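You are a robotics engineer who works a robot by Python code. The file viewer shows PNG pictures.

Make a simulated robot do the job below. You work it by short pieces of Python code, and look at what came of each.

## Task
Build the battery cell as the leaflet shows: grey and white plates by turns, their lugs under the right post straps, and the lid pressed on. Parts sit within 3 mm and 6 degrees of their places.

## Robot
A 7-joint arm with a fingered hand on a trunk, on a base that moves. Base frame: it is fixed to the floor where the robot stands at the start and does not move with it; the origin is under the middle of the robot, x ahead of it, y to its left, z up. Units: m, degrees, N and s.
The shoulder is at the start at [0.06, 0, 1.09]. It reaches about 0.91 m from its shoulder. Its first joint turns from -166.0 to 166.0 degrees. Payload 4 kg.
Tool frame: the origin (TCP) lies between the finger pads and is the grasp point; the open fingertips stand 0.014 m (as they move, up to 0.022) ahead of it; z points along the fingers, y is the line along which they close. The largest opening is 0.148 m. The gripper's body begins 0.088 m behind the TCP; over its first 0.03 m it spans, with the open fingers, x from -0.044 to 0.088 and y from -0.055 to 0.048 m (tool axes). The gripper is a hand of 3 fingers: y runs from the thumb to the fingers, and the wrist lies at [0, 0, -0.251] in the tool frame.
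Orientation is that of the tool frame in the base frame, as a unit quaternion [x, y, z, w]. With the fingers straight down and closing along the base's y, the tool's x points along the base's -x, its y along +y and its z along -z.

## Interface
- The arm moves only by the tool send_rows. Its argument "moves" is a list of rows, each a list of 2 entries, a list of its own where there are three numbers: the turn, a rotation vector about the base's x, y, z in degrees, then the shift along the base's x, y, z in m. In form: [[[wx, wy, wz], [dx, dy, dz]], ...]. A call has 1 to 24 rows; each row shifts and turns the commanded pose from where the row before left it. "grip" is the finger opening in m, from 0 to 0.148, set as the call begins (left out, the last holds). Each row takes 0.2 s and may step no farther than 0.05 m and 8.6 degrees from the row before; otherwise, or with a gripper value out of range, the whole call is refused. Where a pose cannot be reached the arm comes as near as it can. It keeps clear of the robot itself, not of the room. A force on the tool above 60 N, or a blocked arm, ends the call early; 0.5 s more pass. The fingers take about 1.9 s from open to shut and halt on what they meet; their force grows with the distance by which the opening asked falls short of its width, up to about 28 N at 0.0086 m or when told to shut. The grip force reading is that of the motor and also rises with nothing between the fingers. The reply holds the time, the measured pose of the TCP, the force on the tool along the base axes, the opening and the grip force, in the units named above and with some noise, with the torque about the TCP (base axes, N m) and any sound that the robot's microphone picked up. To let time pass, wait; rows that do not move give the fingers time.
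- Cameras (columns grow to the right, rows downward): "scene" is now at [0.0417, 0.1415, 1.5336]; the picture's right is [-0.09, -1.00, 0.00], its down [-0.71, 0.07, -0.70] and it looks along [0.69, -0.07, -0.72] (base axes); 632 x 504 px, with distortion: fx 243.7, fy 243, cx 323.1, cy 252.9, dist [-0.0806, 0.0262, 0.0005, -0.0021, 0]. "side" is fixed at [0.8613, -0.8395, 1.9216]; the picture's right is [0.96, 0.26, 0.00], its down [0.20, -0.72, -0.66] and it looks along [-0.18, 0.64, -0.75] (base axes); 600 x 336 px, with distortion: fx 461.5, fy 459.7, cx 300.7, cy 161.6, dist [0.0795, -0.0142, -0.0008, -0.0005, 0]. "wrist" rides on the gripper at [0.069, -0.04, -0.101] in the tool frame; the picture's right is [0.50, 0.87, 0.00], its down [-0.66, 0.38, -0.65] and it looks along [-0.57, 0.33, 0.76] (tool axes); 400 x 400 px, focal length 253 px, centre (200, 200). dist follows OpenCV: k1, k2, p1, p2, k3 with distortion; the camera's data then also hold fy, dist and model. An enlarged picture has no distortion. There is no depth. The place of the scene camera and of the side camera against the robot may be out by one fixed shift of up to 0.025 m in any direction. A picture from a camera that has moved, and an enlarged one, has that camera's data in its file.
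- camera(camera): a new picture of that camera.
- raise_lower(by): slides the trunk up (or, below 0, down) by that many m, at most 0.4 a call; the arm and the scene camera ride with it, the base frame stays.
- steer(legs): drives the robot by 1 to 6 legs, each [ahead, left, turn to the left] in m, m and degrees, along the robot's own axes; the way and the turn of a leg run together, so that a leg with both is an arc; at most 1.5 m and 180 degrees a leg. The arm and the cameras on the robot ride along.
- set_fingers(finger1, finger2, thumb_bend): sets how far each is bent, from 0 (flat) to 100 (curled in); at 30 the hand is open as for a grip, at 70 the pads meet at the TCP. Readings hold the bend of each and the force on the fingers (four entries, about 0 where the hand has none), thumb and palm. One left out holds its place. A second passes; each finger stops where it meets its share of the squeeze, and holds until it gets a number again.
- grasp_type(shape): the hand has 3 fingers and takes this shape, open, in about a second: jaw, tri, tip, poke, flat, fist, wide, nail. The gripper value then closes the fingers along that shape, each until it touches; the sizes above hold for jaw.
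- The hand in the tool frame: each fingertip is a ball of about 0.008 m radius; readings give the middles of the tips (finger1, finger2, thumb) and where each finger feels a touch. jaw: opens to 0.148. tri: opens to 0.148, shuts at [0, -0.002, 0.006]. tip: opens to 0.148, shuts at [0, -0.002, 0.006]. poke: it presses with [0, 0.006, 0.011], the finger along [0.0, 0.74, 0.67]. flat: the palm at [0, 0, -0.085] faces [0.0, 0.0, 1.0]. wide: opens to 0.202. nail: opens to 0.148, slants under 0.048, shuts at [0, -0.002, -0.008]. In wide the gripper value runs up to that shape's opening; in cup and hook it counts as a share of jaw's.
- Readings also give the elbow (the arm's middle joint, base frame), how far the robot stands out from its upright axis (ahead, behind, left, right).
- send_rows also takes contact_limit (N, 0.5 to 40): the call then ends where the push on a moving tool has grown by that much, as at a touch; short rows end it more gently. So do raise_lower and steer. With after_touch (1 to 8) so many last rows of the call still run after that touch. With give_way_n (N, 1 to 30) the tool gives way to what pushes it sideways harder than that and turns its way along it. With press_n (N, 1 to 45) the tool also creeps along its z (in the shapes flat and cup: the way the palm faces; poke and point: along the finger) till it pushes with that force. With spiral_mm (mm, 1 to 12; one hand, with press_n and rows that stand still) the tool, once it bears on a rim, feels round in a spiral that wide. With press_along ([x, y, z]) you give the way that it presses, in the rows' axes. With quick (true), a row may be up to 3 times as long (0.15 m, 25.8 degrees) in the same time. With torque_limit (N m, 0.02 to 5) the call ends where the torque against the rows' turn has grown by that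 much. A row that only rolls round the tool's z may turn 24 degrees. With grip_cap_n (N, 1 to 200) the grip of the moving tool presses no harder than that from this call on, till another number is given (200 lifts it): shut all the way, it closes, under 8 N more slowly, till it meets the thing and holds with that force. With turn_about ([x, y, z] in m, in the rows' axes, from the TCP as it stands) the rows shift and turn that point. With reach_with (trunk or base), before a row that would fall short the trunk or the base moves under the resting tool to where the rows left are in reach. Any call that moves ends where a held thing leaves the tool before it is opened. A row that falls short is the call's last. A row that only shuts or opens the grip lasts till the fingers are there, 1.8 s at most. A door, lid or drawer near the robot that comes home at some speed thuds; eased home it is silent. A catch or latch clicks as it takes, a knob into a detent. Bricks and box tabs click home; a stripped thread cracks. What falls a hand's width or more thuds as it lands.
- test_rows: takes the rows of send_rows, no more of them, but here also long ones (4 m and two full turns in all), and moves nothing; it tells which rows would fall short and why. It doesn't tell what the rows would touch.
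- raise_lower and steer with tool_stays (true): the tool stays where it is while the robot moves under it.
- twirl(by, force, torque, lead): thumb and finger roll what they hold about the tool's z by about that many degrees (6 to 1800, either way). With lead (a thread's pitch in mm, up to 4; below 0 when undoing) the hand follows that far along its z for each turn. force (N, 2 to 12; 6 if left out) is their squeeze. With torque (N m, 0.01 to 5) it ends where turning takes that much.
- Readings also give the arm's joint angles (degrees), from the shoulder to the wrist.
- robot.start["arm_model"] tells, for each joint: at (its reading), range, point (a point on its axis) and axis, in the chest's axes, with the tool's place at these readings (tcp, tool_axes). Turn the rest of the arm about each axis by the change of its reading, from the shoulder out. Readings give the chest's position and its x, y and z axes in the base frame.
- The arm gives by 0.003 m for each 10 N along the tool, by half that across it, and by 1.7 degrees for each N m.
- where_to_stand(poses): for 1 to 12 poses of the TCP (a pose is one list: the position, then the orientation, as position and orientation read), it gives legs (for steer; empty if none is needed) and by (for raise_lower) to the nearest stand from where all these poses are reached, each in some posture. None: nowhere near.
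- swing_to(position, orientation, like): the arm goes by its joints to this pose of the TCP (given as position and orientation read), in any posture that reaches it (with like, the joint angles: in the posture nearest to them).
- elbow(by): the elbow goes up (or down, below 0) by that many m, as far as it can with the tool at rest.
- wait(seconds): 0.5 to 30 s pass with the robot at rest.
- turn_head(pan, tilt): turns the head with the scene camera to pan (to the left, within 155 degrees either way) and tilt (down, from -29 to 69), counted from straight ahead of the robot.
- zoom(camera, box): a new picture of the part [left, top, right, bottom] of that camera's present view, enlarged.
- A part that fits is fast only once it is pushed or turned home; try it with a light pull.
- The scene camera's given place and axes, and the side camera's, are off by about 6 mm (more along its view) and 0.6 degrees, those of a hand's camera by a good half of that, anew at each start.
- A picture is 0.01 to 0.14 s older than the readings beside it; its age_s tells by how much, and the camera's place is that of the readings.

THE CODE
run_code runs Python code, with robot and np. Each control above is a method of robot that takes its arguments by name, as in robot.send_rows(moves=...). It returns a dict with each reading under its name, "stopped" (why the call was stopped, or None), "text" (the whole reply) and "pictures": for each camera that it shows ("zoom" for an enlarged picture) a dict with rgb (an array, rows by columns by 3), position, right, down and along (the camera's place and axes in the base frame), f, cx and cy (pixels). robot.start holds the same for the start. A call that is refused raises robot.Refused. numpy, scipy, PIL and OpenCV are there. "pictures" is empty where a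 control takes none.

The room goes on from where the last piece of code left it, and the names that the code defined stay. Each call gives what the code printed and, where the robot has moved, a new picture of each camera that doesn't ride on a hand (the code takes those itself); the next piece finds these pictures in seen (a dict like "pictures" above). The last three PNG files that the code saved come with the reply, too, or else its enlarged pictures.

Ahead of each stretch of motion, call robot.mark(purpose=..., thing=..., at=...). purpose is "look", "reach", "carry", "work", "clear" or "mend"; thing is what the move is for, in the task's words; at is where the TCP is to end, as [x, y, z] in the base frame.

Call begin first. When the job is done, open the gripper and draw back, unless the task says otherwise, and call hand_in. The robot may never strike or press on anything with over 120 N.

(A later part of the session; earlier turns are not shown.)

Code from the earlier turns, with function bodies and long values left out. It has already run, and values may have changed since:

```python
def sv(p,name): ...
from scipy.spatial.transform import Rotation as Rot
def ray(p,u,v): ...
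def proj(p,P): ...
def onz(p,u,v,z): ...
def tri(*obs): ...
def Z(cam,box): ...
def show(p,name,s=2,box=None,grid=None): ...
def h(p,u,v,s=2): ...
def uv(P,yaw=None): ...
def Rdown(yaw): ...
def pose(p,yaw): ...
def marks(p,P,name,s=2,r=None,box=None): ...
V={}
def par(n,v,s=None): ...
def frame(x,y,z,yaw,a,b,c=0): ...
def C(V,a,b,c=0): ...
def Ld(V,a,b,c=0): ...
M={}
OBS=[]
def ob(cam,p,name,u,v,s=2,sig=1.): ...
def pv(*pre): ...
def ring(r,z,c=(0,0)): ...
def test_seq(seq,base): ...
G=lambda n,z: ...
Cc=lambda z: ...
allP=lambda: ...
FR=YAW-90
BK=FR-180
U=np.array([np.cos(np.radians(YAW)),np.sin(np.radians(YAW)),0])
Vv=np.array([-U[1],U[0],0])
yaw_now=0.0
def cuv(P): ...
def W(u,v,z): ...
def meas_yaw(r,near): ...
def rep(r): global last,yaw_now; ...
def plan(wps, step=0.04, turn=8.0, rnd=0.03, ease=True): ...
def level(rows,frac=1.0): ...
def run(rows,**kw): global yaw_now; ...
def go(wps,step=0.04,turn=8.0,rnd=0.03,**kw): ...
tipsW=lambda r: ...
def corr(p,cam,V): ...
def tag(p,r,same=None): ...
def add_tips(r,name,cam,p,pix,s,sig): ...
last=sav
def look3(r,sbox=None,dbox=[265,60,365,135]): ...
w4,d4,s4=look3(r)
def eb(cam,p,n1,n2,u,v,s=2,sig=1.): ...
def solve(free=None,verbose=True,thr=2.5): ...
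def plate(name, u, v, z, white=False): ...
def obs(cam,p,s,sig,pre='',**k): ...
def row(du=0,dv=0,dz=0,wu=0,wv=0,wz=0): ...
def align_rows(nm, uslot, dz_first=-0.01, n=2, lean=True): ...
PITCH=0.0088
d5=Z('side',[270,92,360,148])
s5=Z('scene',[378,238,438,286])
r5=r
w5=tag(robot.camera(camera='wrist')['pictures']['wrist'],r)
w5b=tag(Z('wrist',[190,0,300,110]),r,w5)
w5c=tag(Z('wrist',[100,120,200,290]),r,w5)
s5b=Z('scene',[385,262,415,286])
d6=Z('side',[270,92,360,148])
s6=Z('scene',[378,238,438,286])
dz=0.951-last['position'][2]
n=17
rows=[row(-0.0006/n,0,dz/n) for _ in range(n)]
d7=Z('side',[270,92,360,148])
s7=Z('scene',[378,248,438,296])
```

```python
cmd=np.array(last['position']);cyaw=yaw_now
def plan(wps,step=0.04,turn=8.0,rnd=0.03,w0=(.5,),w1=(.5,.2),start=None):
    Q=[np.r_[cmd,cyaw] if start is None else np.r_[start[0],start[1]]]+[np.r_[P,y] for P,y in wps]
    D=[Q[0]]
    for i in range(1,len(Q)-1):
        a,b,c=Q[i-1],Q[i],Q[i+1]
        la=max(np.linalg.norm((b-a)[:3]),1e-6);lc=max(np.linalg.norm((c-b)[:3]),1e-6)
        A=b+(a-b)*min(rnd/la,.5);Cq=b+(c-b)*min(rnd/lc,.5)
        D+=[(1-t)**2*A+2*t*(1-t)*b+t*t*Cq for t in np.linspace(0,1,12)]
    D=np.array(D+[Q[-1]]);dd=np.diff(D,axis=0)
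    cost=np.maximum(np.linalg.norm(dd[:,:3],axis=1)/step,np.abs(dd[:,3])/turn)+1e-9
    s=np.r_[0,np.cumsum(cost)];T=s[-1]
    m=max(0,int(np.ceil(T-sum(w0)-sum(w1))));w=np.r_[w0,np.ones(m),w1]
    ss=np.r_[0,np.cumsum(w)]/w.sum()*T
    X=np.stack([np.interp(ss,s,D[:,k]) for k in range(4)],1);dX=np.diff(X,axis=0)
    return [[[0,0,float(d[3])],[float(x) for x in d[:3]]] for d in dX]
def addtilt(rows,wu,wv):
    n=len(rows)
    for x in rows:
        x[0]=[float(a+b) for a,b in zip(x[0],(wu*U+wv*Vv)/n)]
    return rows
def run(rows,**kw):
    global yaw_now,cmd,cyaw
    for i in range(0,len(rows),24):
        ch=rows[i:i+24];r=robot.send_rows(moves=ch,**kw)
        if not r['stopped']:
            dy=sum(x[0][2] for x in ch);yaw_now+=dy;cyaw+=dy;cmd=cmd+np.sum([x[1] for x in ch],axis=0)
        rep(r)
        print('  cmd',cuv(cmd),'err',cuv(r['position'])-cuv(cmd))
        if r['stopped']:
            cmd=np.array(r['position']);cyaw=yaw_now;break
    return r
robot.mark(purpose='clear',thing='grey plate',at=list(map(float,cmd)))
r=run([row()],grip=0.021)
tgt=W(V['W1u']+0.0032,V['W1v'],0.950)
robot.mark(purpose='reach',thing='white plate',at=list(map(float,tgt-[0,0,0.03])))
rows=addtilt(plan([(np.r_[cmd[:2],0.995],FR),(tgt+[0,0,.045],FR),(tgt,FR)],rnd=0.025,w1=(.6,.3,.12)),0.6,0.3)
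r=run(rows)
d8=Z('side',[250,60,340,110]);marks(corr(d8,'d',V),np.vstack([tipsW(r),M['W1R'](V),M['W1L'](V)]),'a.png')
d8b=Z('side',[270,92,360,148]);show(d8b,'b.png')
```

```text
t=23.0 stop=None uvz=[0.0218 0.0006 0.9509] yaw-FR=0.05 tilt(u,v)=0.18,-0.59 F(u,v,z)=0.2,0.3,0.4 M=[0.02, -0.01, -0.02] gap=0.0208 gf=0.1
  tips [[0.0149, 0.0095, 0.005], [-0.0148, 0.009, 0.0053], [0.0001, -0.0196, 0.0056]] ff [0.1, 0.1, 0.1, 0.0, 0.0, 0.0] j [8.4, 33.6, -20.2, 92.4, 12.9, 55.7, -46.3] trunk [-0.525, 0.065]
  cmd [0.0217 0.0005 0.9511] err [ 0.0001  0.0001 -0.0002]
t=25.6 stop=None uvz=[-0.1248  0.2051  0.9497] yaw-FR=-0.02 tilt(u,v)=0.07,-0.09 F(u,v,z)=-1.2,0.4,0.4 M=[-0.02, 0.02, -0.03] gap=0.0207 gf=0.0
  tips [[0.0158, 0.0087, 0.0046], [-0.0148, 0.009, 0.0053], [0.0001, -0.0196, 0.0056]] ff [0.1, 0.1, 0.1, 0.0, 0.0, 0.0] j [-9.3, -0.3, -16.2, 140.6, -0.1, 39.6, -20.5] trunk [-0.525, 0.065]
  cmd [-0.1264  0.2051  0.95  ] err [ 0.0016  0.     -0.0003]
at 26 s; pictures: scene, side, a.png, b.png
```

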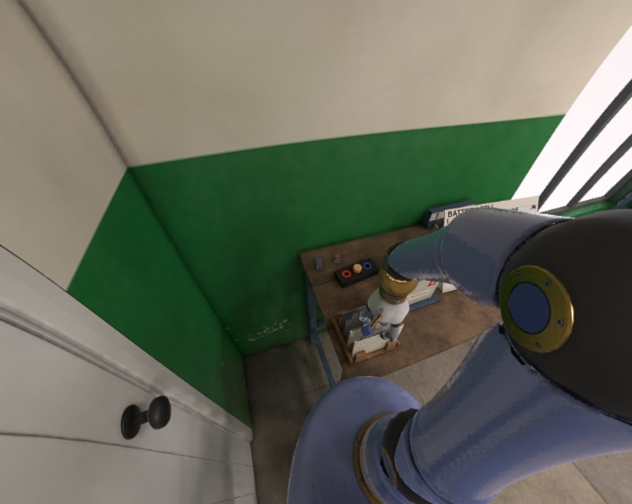

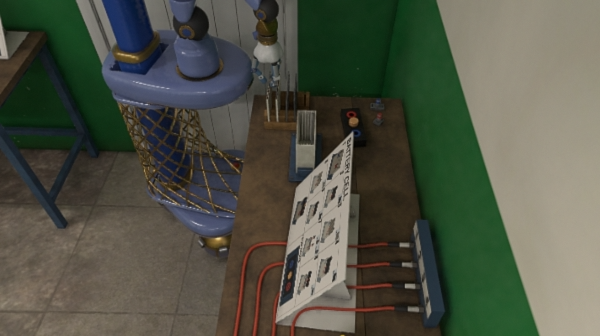

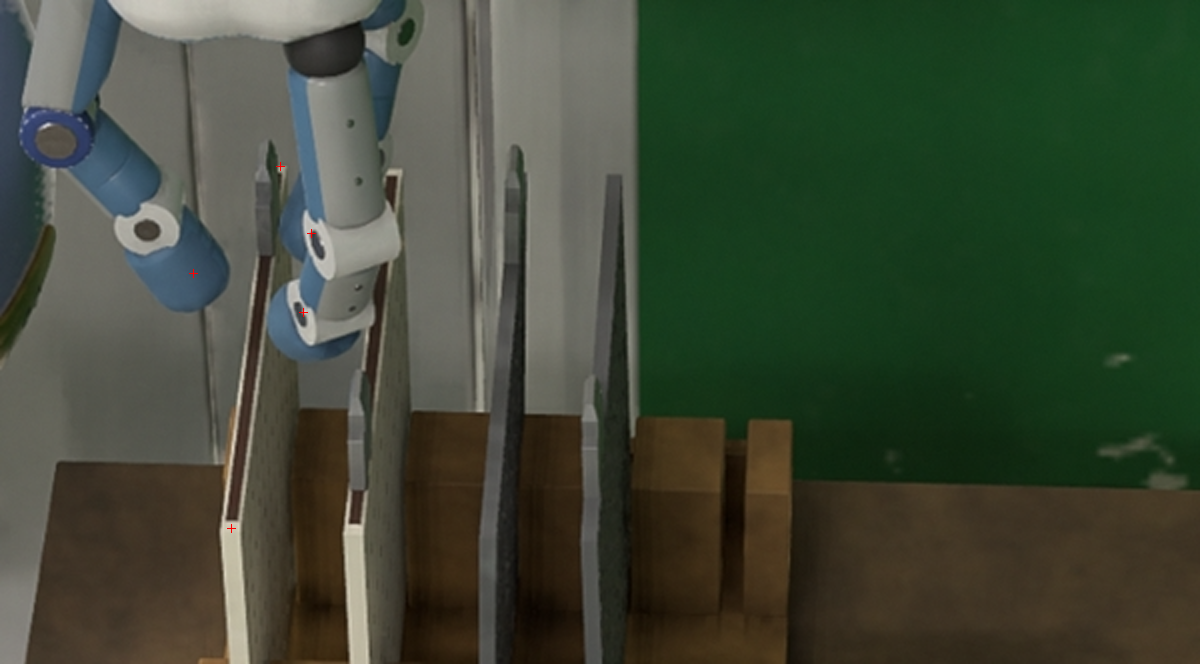

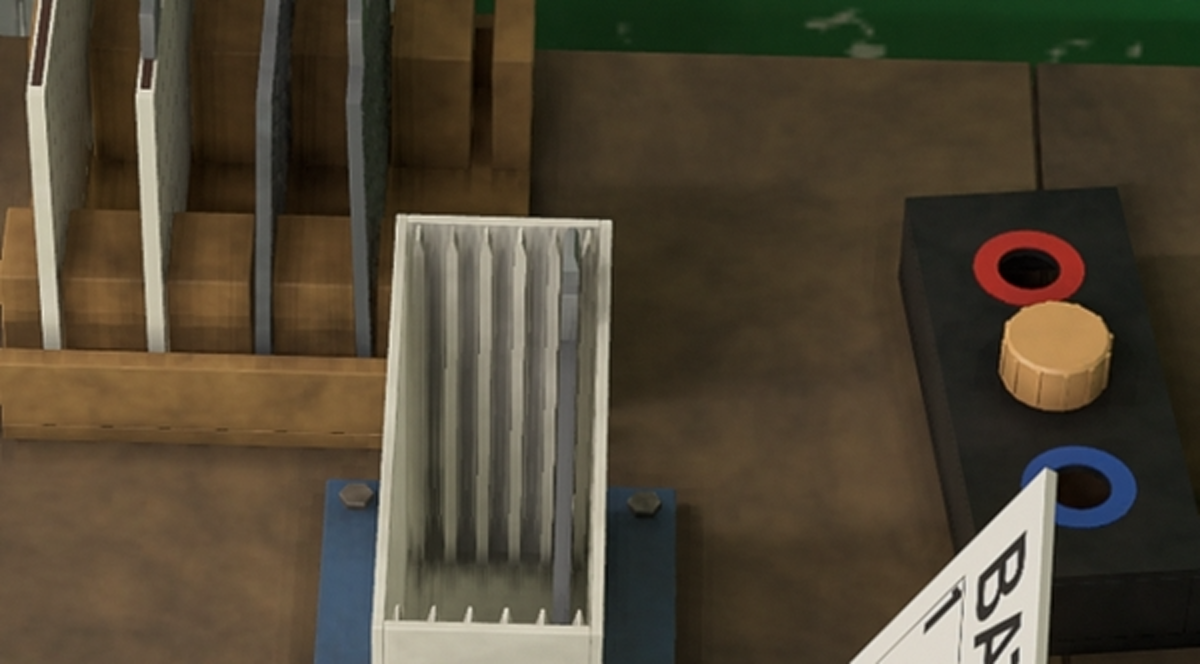

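```python
rows=[row(-0.0006/3,0,-0.009)]*3+[row(dz=-0.003)]
r=run(rows,contact_limit=4)
if not r['stopped']:
    r=run([row()],grip=0.0,grip_cap_n=20)
    print(r['text'])
d8=Z('side',[250,60,340,110]);marks(corr(d8,'d',V),np.vstack([tipsW(r),M['W1R'](V),M['W1L'](V)]),'a.png')
```

```text
t=27.3 stop=None uvz=[-0.1271  0.2059  0.9212] yaw-FR=-0.02 tilt(u,v)=0.23,-0.11 F(u,v,z)=-1.9,1.1,1.3 M=[-0.07, -0.13, -0.1] gap=0.0197 gf=0.1
  tips [[0.0158, 0.0087, 0.0046], [-0.0151, 0.0085, 0.0061], [0.0001, -0.0196, 0.0056]] ff [0.1, 3.3, 0.0, 0.0, 0.0, 0.0] j [-8.9, 4.3, -16.1, 142.8, 2.2, 32.8, -22.5] trunk [-0.525, 0.065]
  >> touch: [-, [-0.04, 0.0282, -0.0228], -]
  cmd [-0.127   0.2051  0.92  ] err [-0.0001  0.0008  0.0012]
t=28.4 stop=None uvz=[-0.1249  0.2036  0.9211] yaw-FR=0.05 tilt(u,v)=0.16,-0.02 F(u,v,z)=-1.8,0.6,-0.1 M=[-0.03, -0.03, -0.01] gap=0.0071 gf=6.4
  tips [[0.007, 0.005, 0.0065], [-0.009, 0.0059, 0.0059], [0.0001, -0.0129, 0.0058]] ff [0.9, 0.0, 0.1, 0.0, 0.9, 0.1] j [-8.8, 4.5, -16.1, 142.6, 2.4, 33.0, -22.9] trunk [-0.525, 0.065]
  >> touch: [[0.0073, -0.0021, 0.0059], -, [-0.0002, -0.0069, 0.0061]]
  cmd [-0.127   0.2051  0.92  ] err [ 0.002  -0.0015  0.0011]
time: 28.4
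position: [0.4584, 0.3101, 0.9211]
orientation: [0.62, 0.785, 0.001, 0.001]
ft_force: [-1.9, 0.2, -0.1]
mean force: [-0.68, 0.2, 0.52]
moment: [-0.03, -0.03, -0.01]
finger_gap: 0.0071
grasp_force: 6.4
shape: jaw
bend: [70.0, 69.0, 67.0]
finger forces: [0.9, 0.0, 0.1, 0.0, 0.9, 0.1]
fingertips: [[0.007, 0.005, 0.0065], [-0.009, 0.0059, 0.0059], [0.0001, -0.0129, 0.0058]]
touch: [[0.0073, -0.0021, 0.0059], -, [-0.0002, -0.0069, 0.0061]]
joint angles: [-8.8, 4.5, -16.1, 142.6, 2.4, 33.0, -22.9]
elbow: [0.2523, 0.3449, 1.4221]
joints allow a turn about the tool's z of: [200.0, -150.0]
trunk travel left (down, up): [-0.525, 0.065]
robot x, y, heading: [0.1321, 0.3423, -0.1]
stands out: [0.377, 0.339, 0.328, 0.328]
chest position: [0.1295, 0.3437, 1.0901]
chest axes: [[1.0, -0.0038, 0.0], [0.0038, 1.0, -0.0001], [0.0, 0.0001, 1.0]]
head pan, tilt: [-5.4, 45.8]
at 28 s; pictures: scene, side, a.png
```

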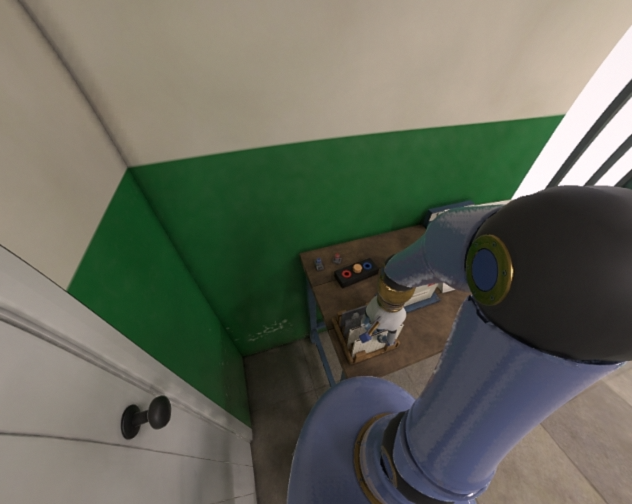

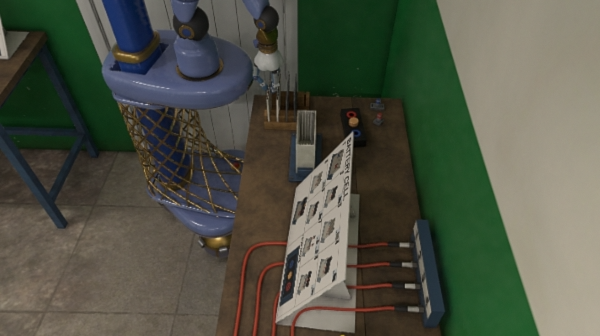

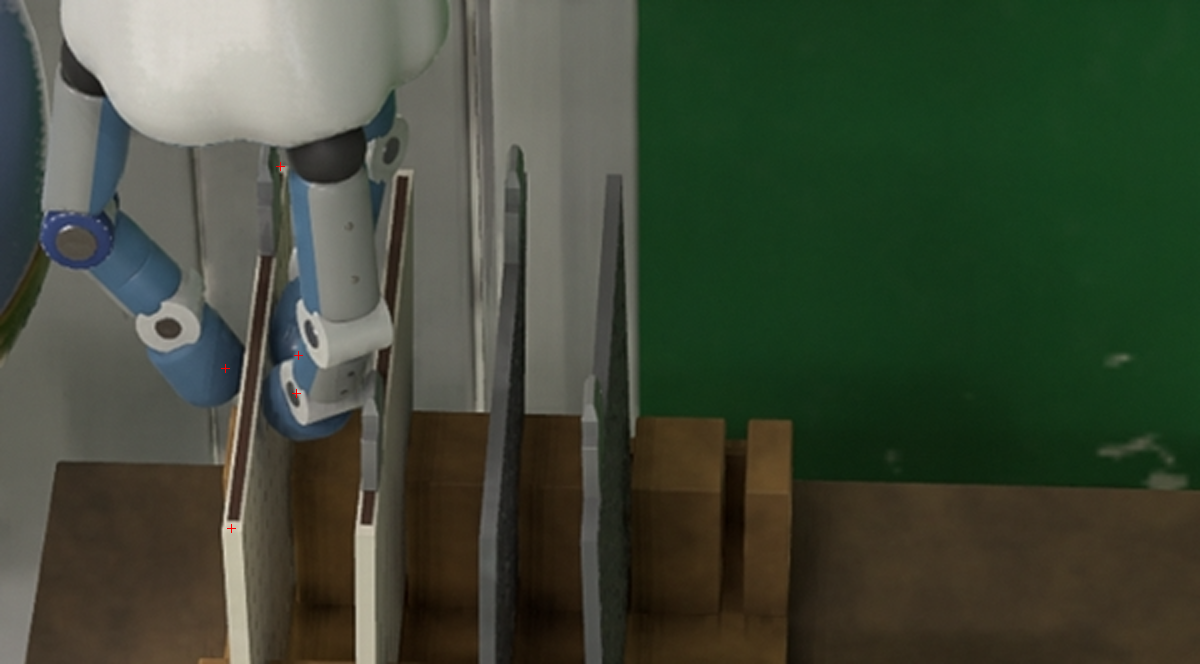

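```python
r=run([row(dz=-0.0005),row(),row()],grip=0.0)
assert r['grasp_force']>15 and r['finger_gap']>0.003
rG=r
tgt=W(PITCH-0.0035,0.0,1.062)
robot.mark(purpose='carry',thing='white plate',at=list(map(float,W(PITCH-0.0035,0,0.948))))
rows=[row(0.0003,0,z) for z in (0.004,0.008,0.014,0.02)]
p1=cmd+np.sum([x[1] for x in rows],axis=0)
rows+=plan([(np.r_[p1[:2],1.088],FR)],step=0.035,w0=(.8,),w1=(),start=(p1,cyaw))
r=run(rows)
```

```text
t=29.2 stop=None uvz=[-0.1258  0.205   0.921 ] yaw-FR=0.05 tilt(u,v)=0.16,-0.02 F(u,v,z)=-1.0,-0.9,0.3 M=[-0.01, 0.03, 0.02] gap=0.0063 gf=20.2
  tips [[0.0044, 0.0035, 0.0049], [-0.0057, 0.0044, 0.0035], [-0.0001, -0.0111, 0.0052]] ff [0.0, 0.1, 0.0, 0.0, 17.9, 0.1] j [-9.0, 4.7, -16.0, 142.7, 2.5, 32.8, -22.7] trunk [-0.525, 0.065]
  >> touch: [-, -, [-0.0001, -0.0065, 0.0053]]
  cmd [-0.127   0.2051  0.9195] err [ 0.0012 -0.0002  0.0015]
t=31.3 stop=None uvz=[-0.1216  0.2061  1.093 ] yaw-FR=0.05 tilt(u,v)=0.16,-0.02 F(u,v,z)=-0.3,-0.9,-3.3 M=[-0.04, 0.01, 0.02] gap=0.006 gf=19.4
  tips [[0.0044, 0.0035, 0.0049], [-0.0057, 0.0044, 0.0035], [-0.0001, -0.0111, 0.0052]] ff [0.0, 0.1, 0.1, 0.0, 17.4, 0.0] j [-9.4, -14.0, -13.2, 124.6, -3.4, 68.9, -15.9] trunk [-0.525, 0.065]
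  >> touch: [-, -, [0.0, -0.0055, 0.0046]]
  cmd [-0.1258  0.2051  1.088 ] err [0.0042 0.001  0.005 ]
at 31 s; pictures: scene, side
```

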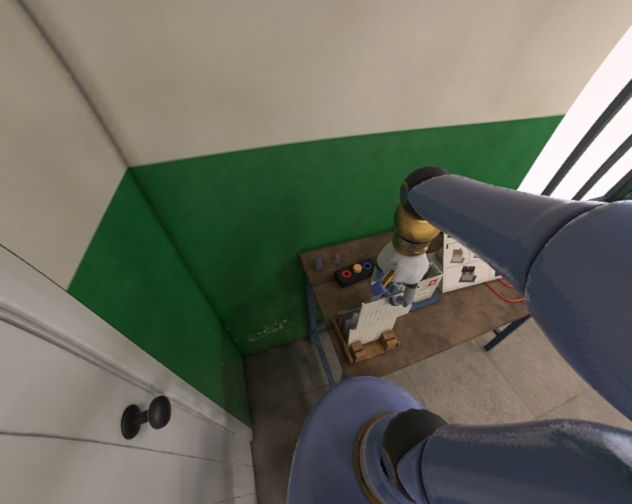

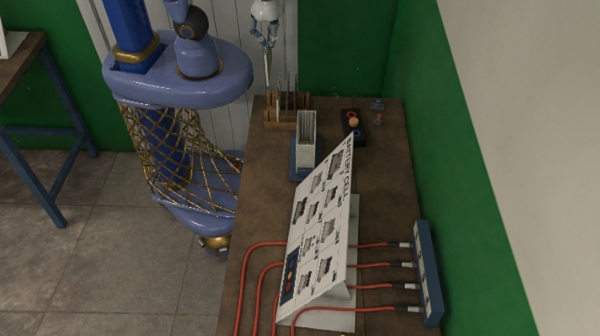

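```python
rows=plan([(tgt+[0,0,0.018],BK)],turn=8.5,w0=(.5,),w1=(.55,.2))
print(len(rows),robot.test_rows(moves=rows)['text'])
r=run(rows)
r=run([row(dz=z) for z in (-.005,-.006,-.004,-.002,-.001)])
w9=tag(robot.camera(camera='wrist')['pictures']['wrist'],r)
d9=Z('side',[270,92,360,148]);s9=Z('scene',[378,238,438,286])
marks(corr(w9,'w',V),np.array([M[n](V) for n in ['cBL','cBR','cFL','cFR']]),'a.png',s=3);show(d9,'b.png');show(s9,'c.png')
```

```text
23 every row is in reach
fingertips at the last pose, as now bent (base frame): [[0.628, 0.137, 1.075], [0.626, 0.147, 1.076], [0.642, 0.145, 1.075]]
t=36.2 stop=None uvz=[0.0045 0.0004 1.0796] yaw-FR=-179.95 tilt(u,v)=-0.14,0.18 F(u,v,z)=0.1,0.1,-3.3 M=[-0.03, -0.02, 0.0] gap=0.0061 gf=20.4
  tips [[0.0044, 0.0035, 0.0049], [-0.0057, 0.0044, 0.0035], [-0.0001, -0.0111, 0.0052]] ff [0.0, 0.0, 0.1, 0.1, 17.5, 0.0] j [1.5, 25.8, -32.3, 83.2, 14.0, 75.0, 131.5] trunk [-0.525, 0.065]
  >> touch: [-, -, [0.0003, -0.0073, 0.0056]]
  cmd [0.0053 0.     1.08  ] err [-0.0008  0.0004 -0.0004]
t=37.5 stop=None uvz=[ 0.006  -0.0008  1.0609] yaw-FR=-179.70 tilt(u,v)=-0.09,-0.07 F(u,v,z)=0.3,0.8,-3.4 M=[-0.01, 0.0, 0.01] gap=0.0061 gf=20.1
  tips [[0.0044, 0.0035, 0.0049], [-0.0057, 0.0044, 0.0035], [-0.0001, -0.0111, 0.0052]] ff [0.1, 0.0, 0.1, 0.1, 17.5, 0.0] j [1.6, 26.7, -32.0, 85.2, 14.5, 72.3, 130.9] trunk [-0.525, 0.065]
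  >> touch: [-, -, [0.0, -0.0067, 0.0046]]
  cmd [0.0053 0.     1.062 ] err [ 0.0007 -0.0008 -0.0011]
at 38 s; pictures: scene, side, a.png, b.png, c.png
```

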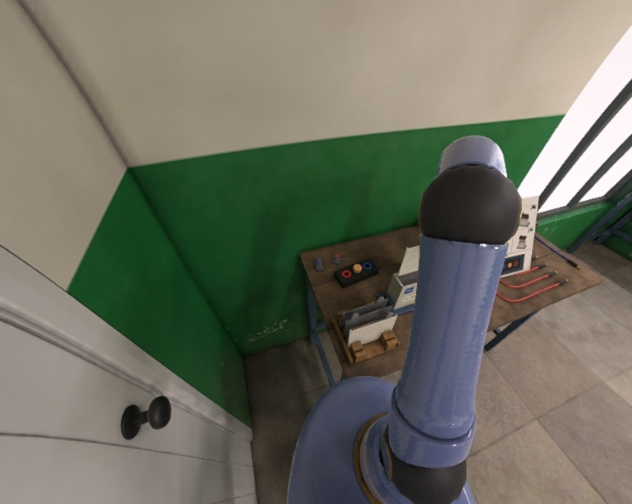

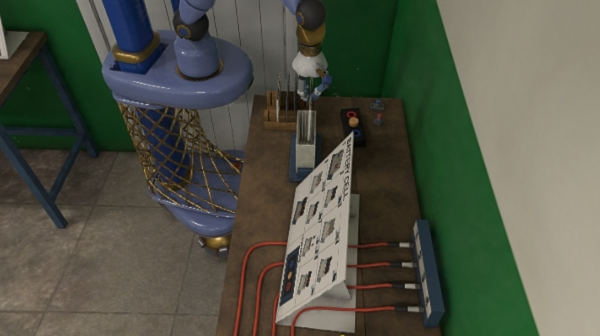

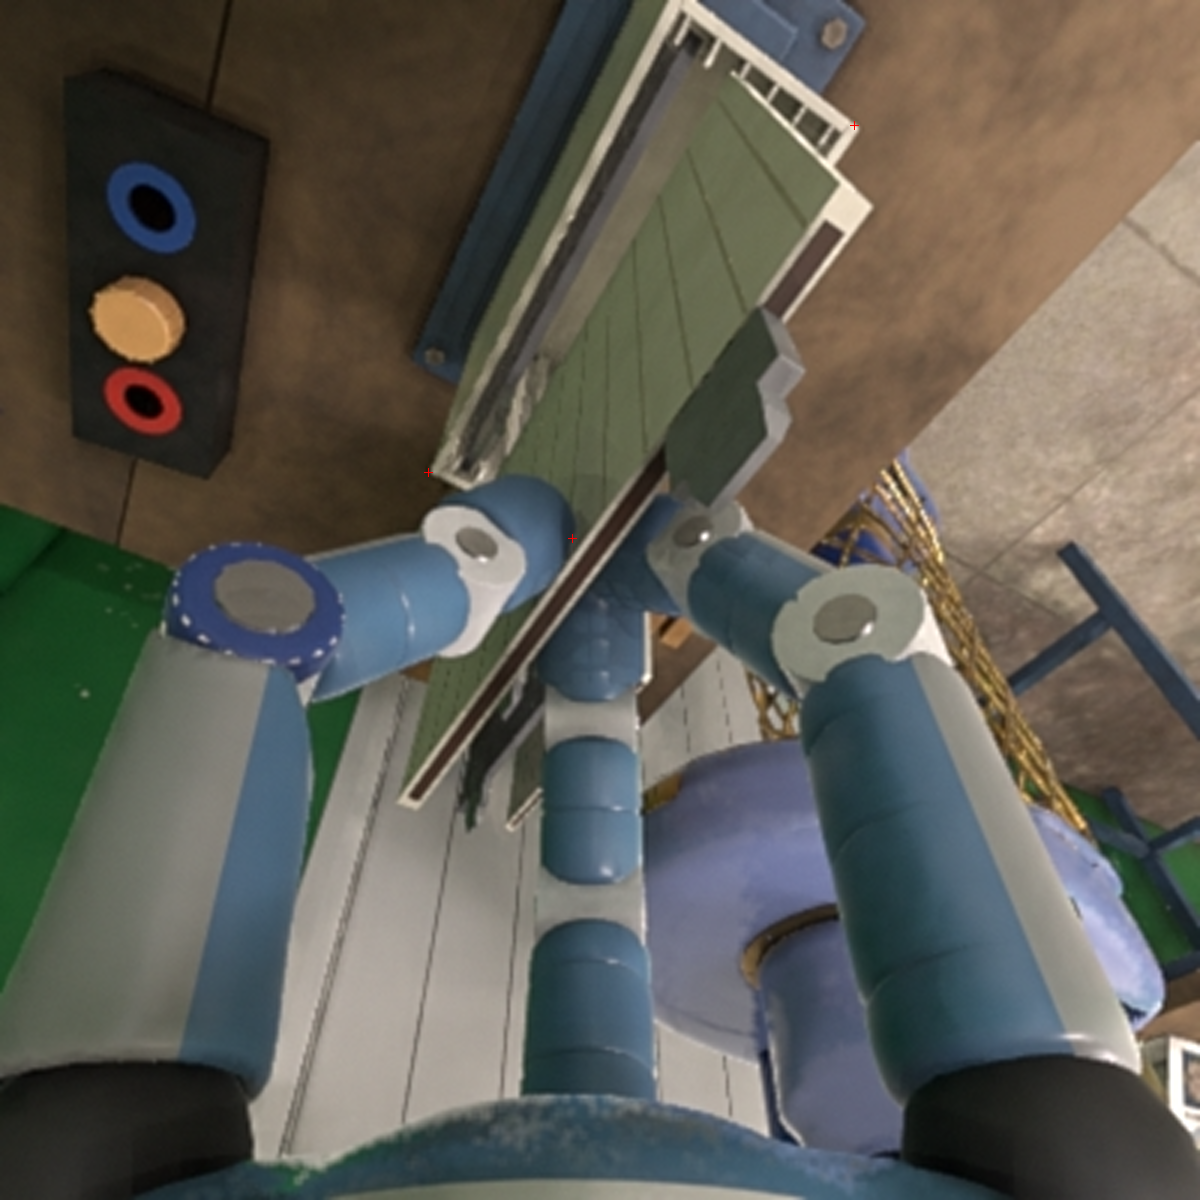

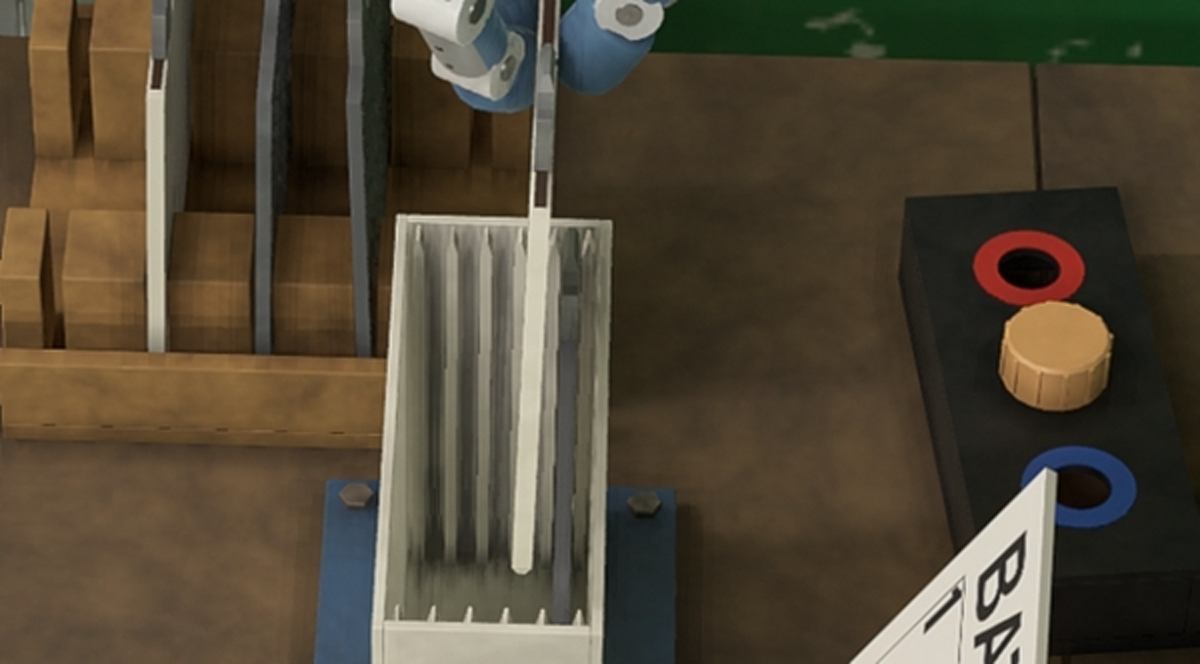

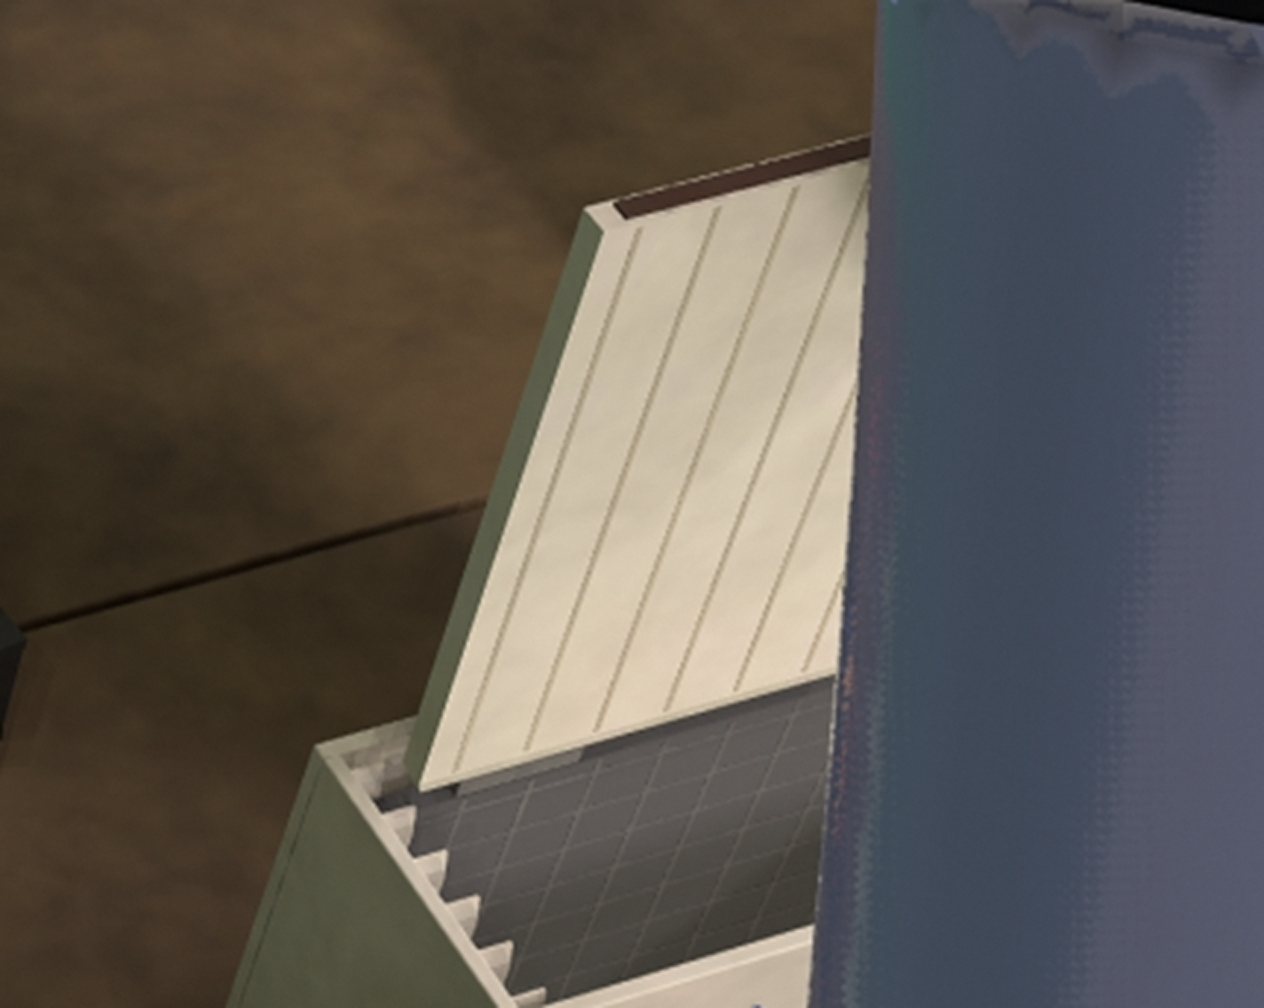

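```python
w9b=tag(Z('wrist',[200,0,300,100]),r,w9);show(w9b,'a.png',2)
w9c=tag(Z('wrist',[100,140,200,280]),r,w9);show(w9c,'b.png',2)
```

```text
at 38 s; pictures: a.png, b.png
```

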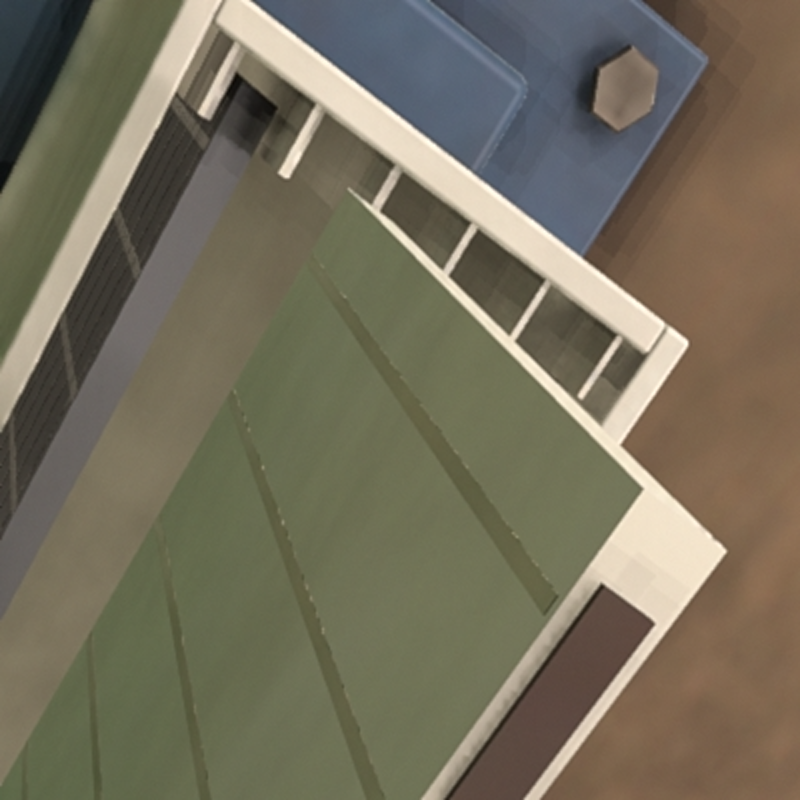

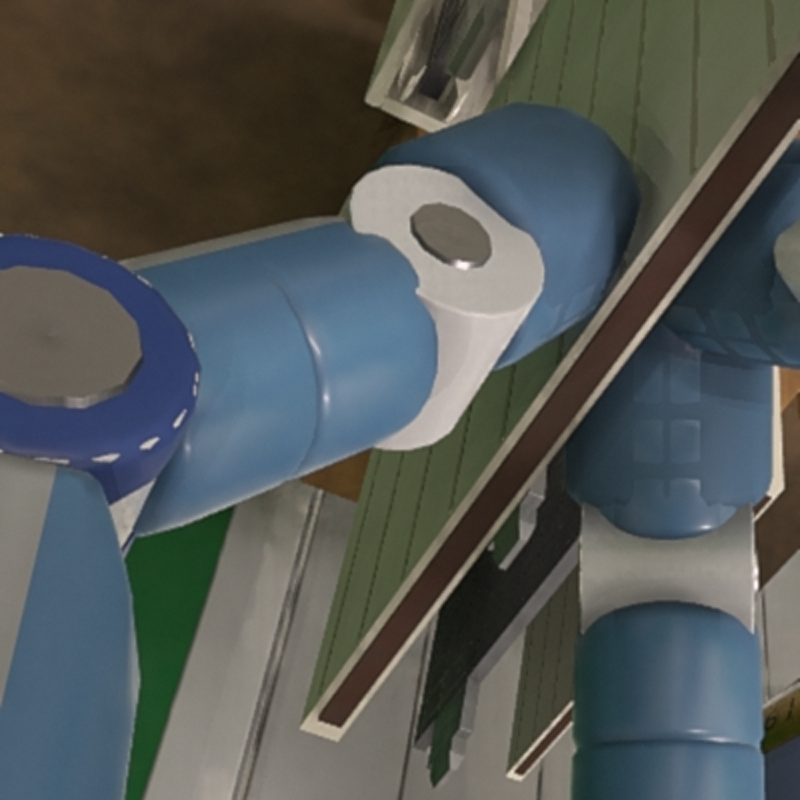

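```python
plate('C_',.009,0,.947,True)
par('pitch',.0088);par('wall',.003);par('ribz',0,.0005)
for i in range(6):
    M[f'ribR{i}']=lambda V,i=i:C(V,(2.5-i)*V['pitch'],-(V['cL']/2-V['wall']),V['ribz'])
obs('w',w9b,2,2.,'C_',TRb=(643,489),TRf=(727,549),BRb=(350,190),cFR=(689,342),boltFR=(626,88),ribR0=(239,43),ribR1=(321,107),ribR2=(398,167),ribR3=(474,224),ribR4=(549,281),ribR5=(619,337))
obs('w',w9c,2,2.,'C_',TLb=(300,728),TLf=(337,742),cBL=(364,101))
obs('w',w9,3,2.5,'C_',lidbluehole=(151,207),lidredhole=(142,401),lidFR=(269,141),boltBL=(434,356))
obs('d',d9,2,1.5,'C_',BRm=(522,573),TRm=(540,212));eb('d',d9,'C_TLm','C_TRm',549,20)
obs('s',s9,2,1.5,'C_',TLf=(604,232),TLb=(585,208),BLf=(420,790),BLb=(405,765),cBL=(316,745))
solve();pv('C_','p','c','w','n6')
print(cuv(w9['tcp']),cuv(cmd))
```

```text
rms 0.9352541014516214
  big 59 w cFR [-1.6 -3.3]
  big 133 d cBR [-0.9  2.8]
  big 172 w C_BRb [-0.9 -5.2]
  big 186 w lidFR [-10.2   5.9]
w0=0.1837±0.0711, w1=0.0718±0.0725, w2=0.0633±0.0705, w3=0.0018±0.0004, w4=-0.0038±0.0006, w5=-0.0029±0.0006, cx=0.6268±0.0003, cy=0.1407±0.0003, cz=0.9346±0.0007, cyaw=13.3525±0.0550, cL=0.1509±0.0001, cW=0.0563±0.0002, cH=0.1276±0.0003, pz=0.9229±0.0007, pW=0.1431±0.0001, postz=0.8371±0.0008, capH=0.0148±0.0003, pH=0.1154±0.0002, pTg=0.0038±0.0001, pTw=0.0047±0.0001, n6_0=-0.0532±0.0821, n6_1=-0.1226±0.0954, n6_2=0.0815±0.0849, n6_3=0.0008±0.0005, n6_4=0.0003±0.0005, n6_5=-0.0002±0.0003, C_u=0.0086±0.0002, C_v=0.0020±0.0002, C_z=0.9487±0.0007, C_a=-0.4666±0.0907, C_l=1.0894±0.1053, C_r=-0.5150±0.1099, pitch=0.0089±0.0000, wall=0.0029±0.0001
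[ 0.0061 -0.0008  1.0609] [0.0054 0.0001 1.062 ]
at 38 s; pictures: none, as the robot has not moved
```

```python
OBS[:]=[o for i,o in enumerate(OBS) if i not in (186,59)]
solve();pv('C_','n6')
def pl(nm): return np.array([M[nm+t+s+f](V) for t in 'TB' for s in 'LR' for f in 'fb']+[M[n](V) for n in ['cBL','cBR','cFL','cFR']+[f'ribR{i}' for i in range(6)]])
w9d=tag(Z('wrist',[220,0,280,60]),r,w9)
marks(corr(w9d,'w',V),pl('C_'),'a.png');marks(corr(s9,'s',V),pl('C_'),'b.png');marks(corr(d9,'d',V),pl('C_'),'c.png')
```

```text
rms 0.7135521052477295
  big 132 d cBR [-0.8  2.9]
  big 186 d C_BRm [-0.8 -3. ]
n6_0=-0.0639±0.0823, n6_1=-0.0427±0.0880, n6_2=0.0742±0.0844, n6_3=0.0005±0.0005, n6_4=0.0001±0.0004, n6_5=-0.0000±0.0003, C_u=0.0083±0.0002, C_v=0.0024±0.0002, C_z=0.9491±0.0007, C_a=-0.4434±0.0896, C_l=1.2979±0.0942, C_r=-0.3785±0.0862
at 38 s; pictures: a.png, b.png, c.png
```

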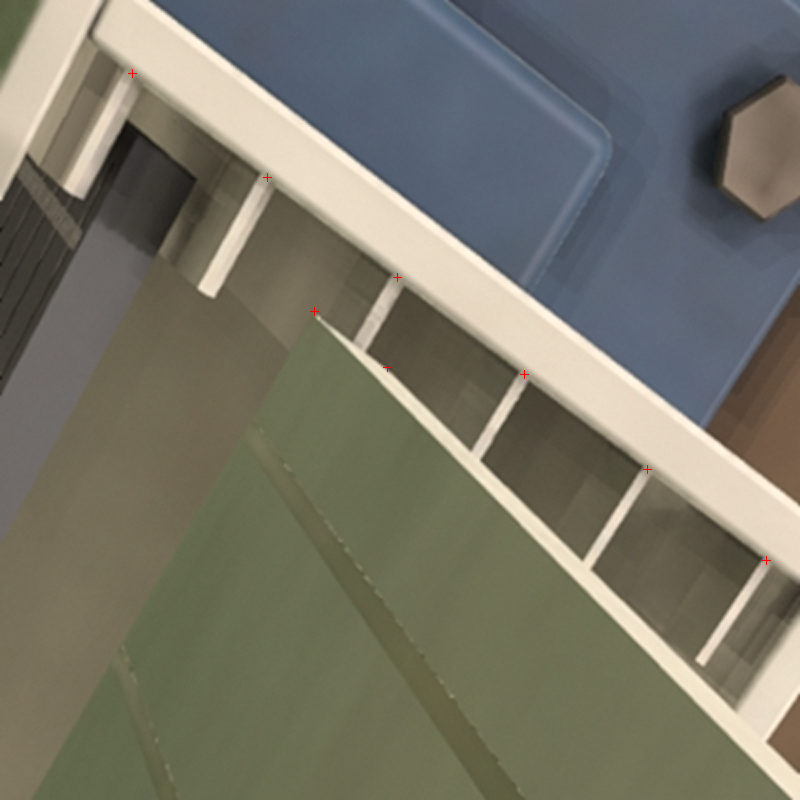

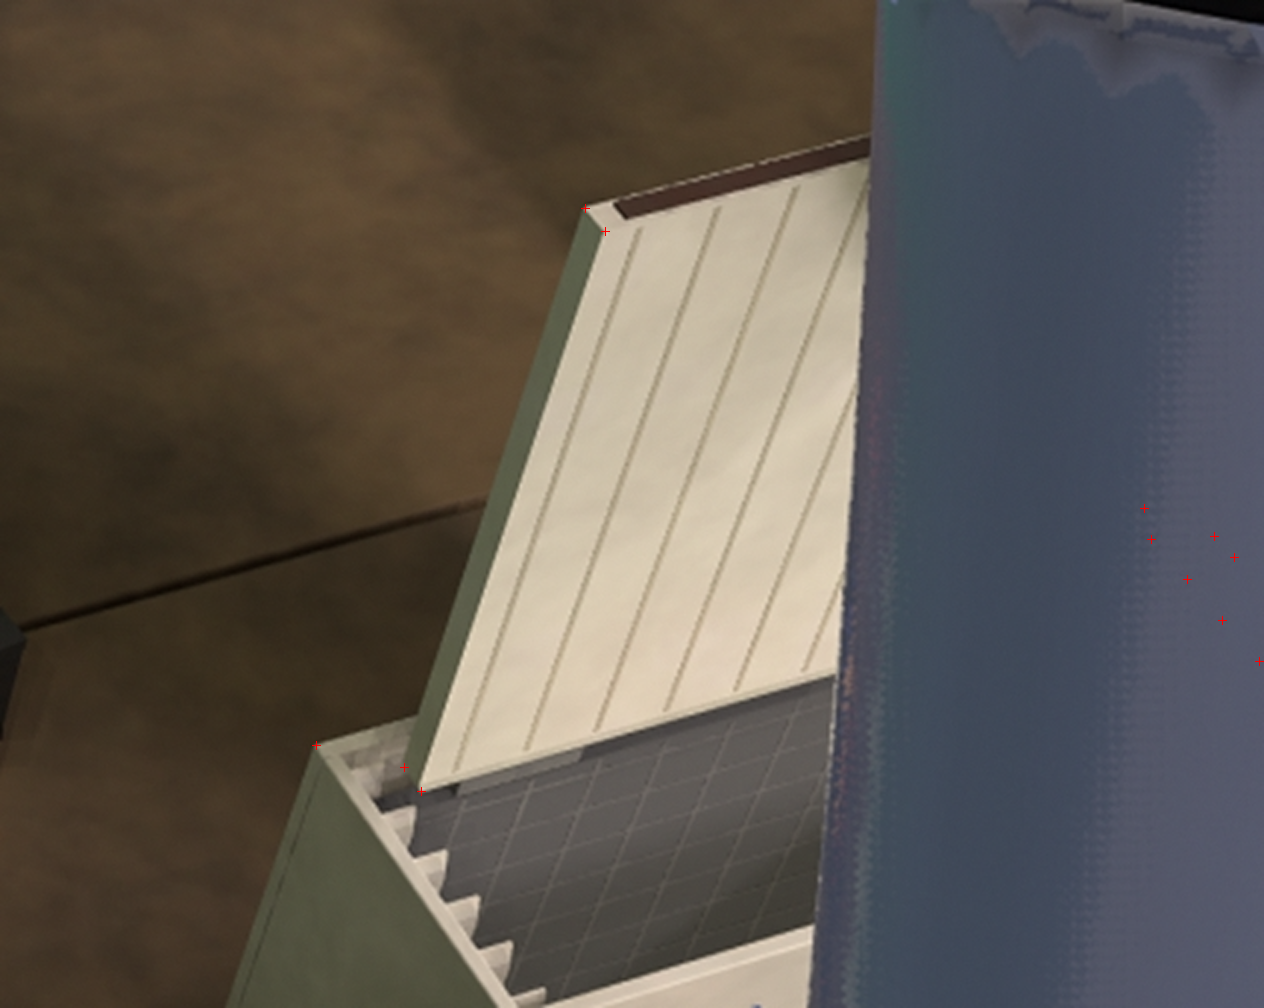

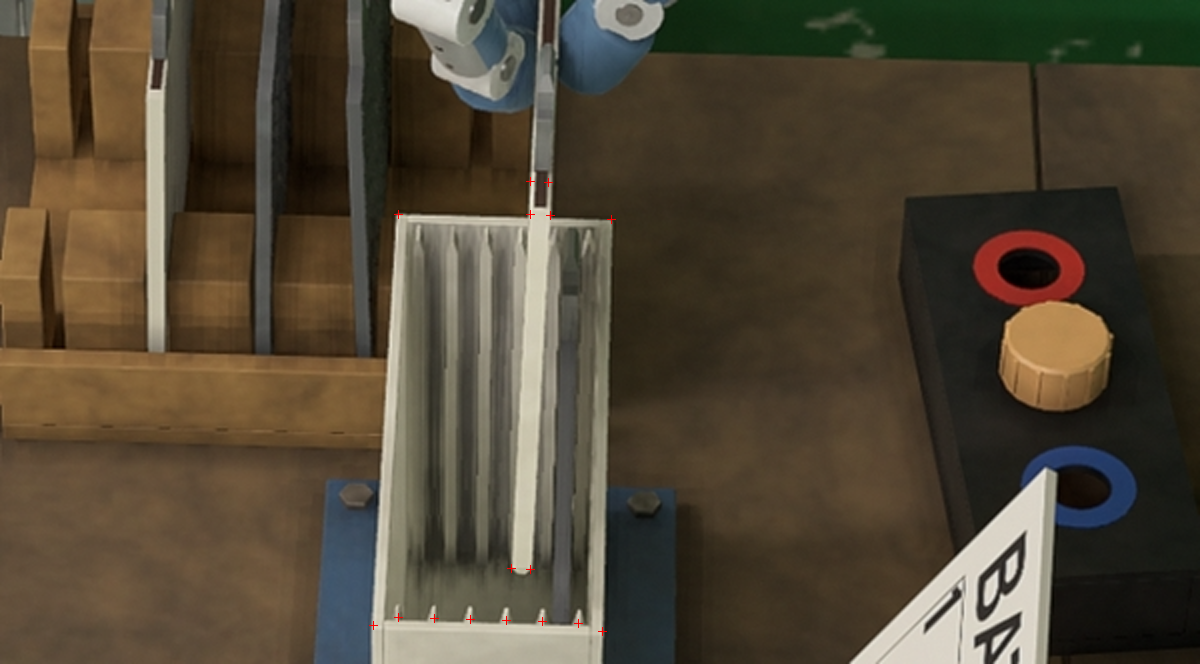

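```python
PITCH=V['pitch']
rows=align_rows('C_',PITCH,-0.007,n=3)+[row(dz=-0.002),row(dz=-0.001)]
r=run(rows,contact_limit=3)
def predict(nm,new,r_old,r_new,white):
    R0=Rot.from_quat(r_old['orientation']);R1=Rot.from_quat(r_new['orientation']);dR=R1*R0.inv()
    B=W(V[nm+'u'],V[nm+'v'],V[nm+'z']);B2=np.array(r_new['position'])+dR.apply(B-np.array(r_old['position']));q=cuv(B2)
    plate(new,*q,white);w=np.degrees(dR.as_rotvec())
    V[new+'r']=V[nm+'r']+w@U;V[new+'l']=V[nm+'l']+w@Vv;V[new+'a']=V[nm+'a']+w[2]
def views(r,nm,wbox=[200,0,300,100]):
    w=tag(Z('wrist',wbox),r);d=Z('side',[270,92,360,148]);s=Z('scene',[378,238,438,286])
    marks(corr(w,'w',V),pl(nm),'a.png');marks(corr(s,'s',V),pl(nm),'b.png');marks(corr(d,'d',V),pl(nm),'c.png');return w,s,d
plate('D_',PITCH,0,V['C_z']-0.010,True)
w10,s10,d10=views(r,'D_')
```

```text
corr -0.001904767315809637 -0.0031904833405972163 0.3784841491305822 -1.297894941249804 0.443403361281455
t=38.8 stop=None uvz=[ 0.0043 -0.0026  1.0525] yaw-FR=-179.29 tilt(u,v)=0.93,0.30 F(u,v,z)=-0.1,0.4,-3.4 M=[-0.03, 0.02, 0.02] gap=0.0061 gf=19.7
  tips [[0.0044, 0.0035, 0.0049], [-0.0057, 0.0044, 0.0035], [-0.0001, -0.0111, 0.0052]] ff [0.0, 0.0, 0.0, 0.1, 17.4, 0.0] j [2.3, 26.4, -31.8, 87.3, 15.4, 69.9, 129.3] trunk [-0.525, 0.065]
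  >> touch: [-, -, [-0.0002, -0.0075, 0.0041]]
  cmd [ 0.0039 -0.003   1.052 ] err [0.0004 0.0003 0.0005]
at 39 s; pictures: scene, side, a.png, b.png, c.png
```

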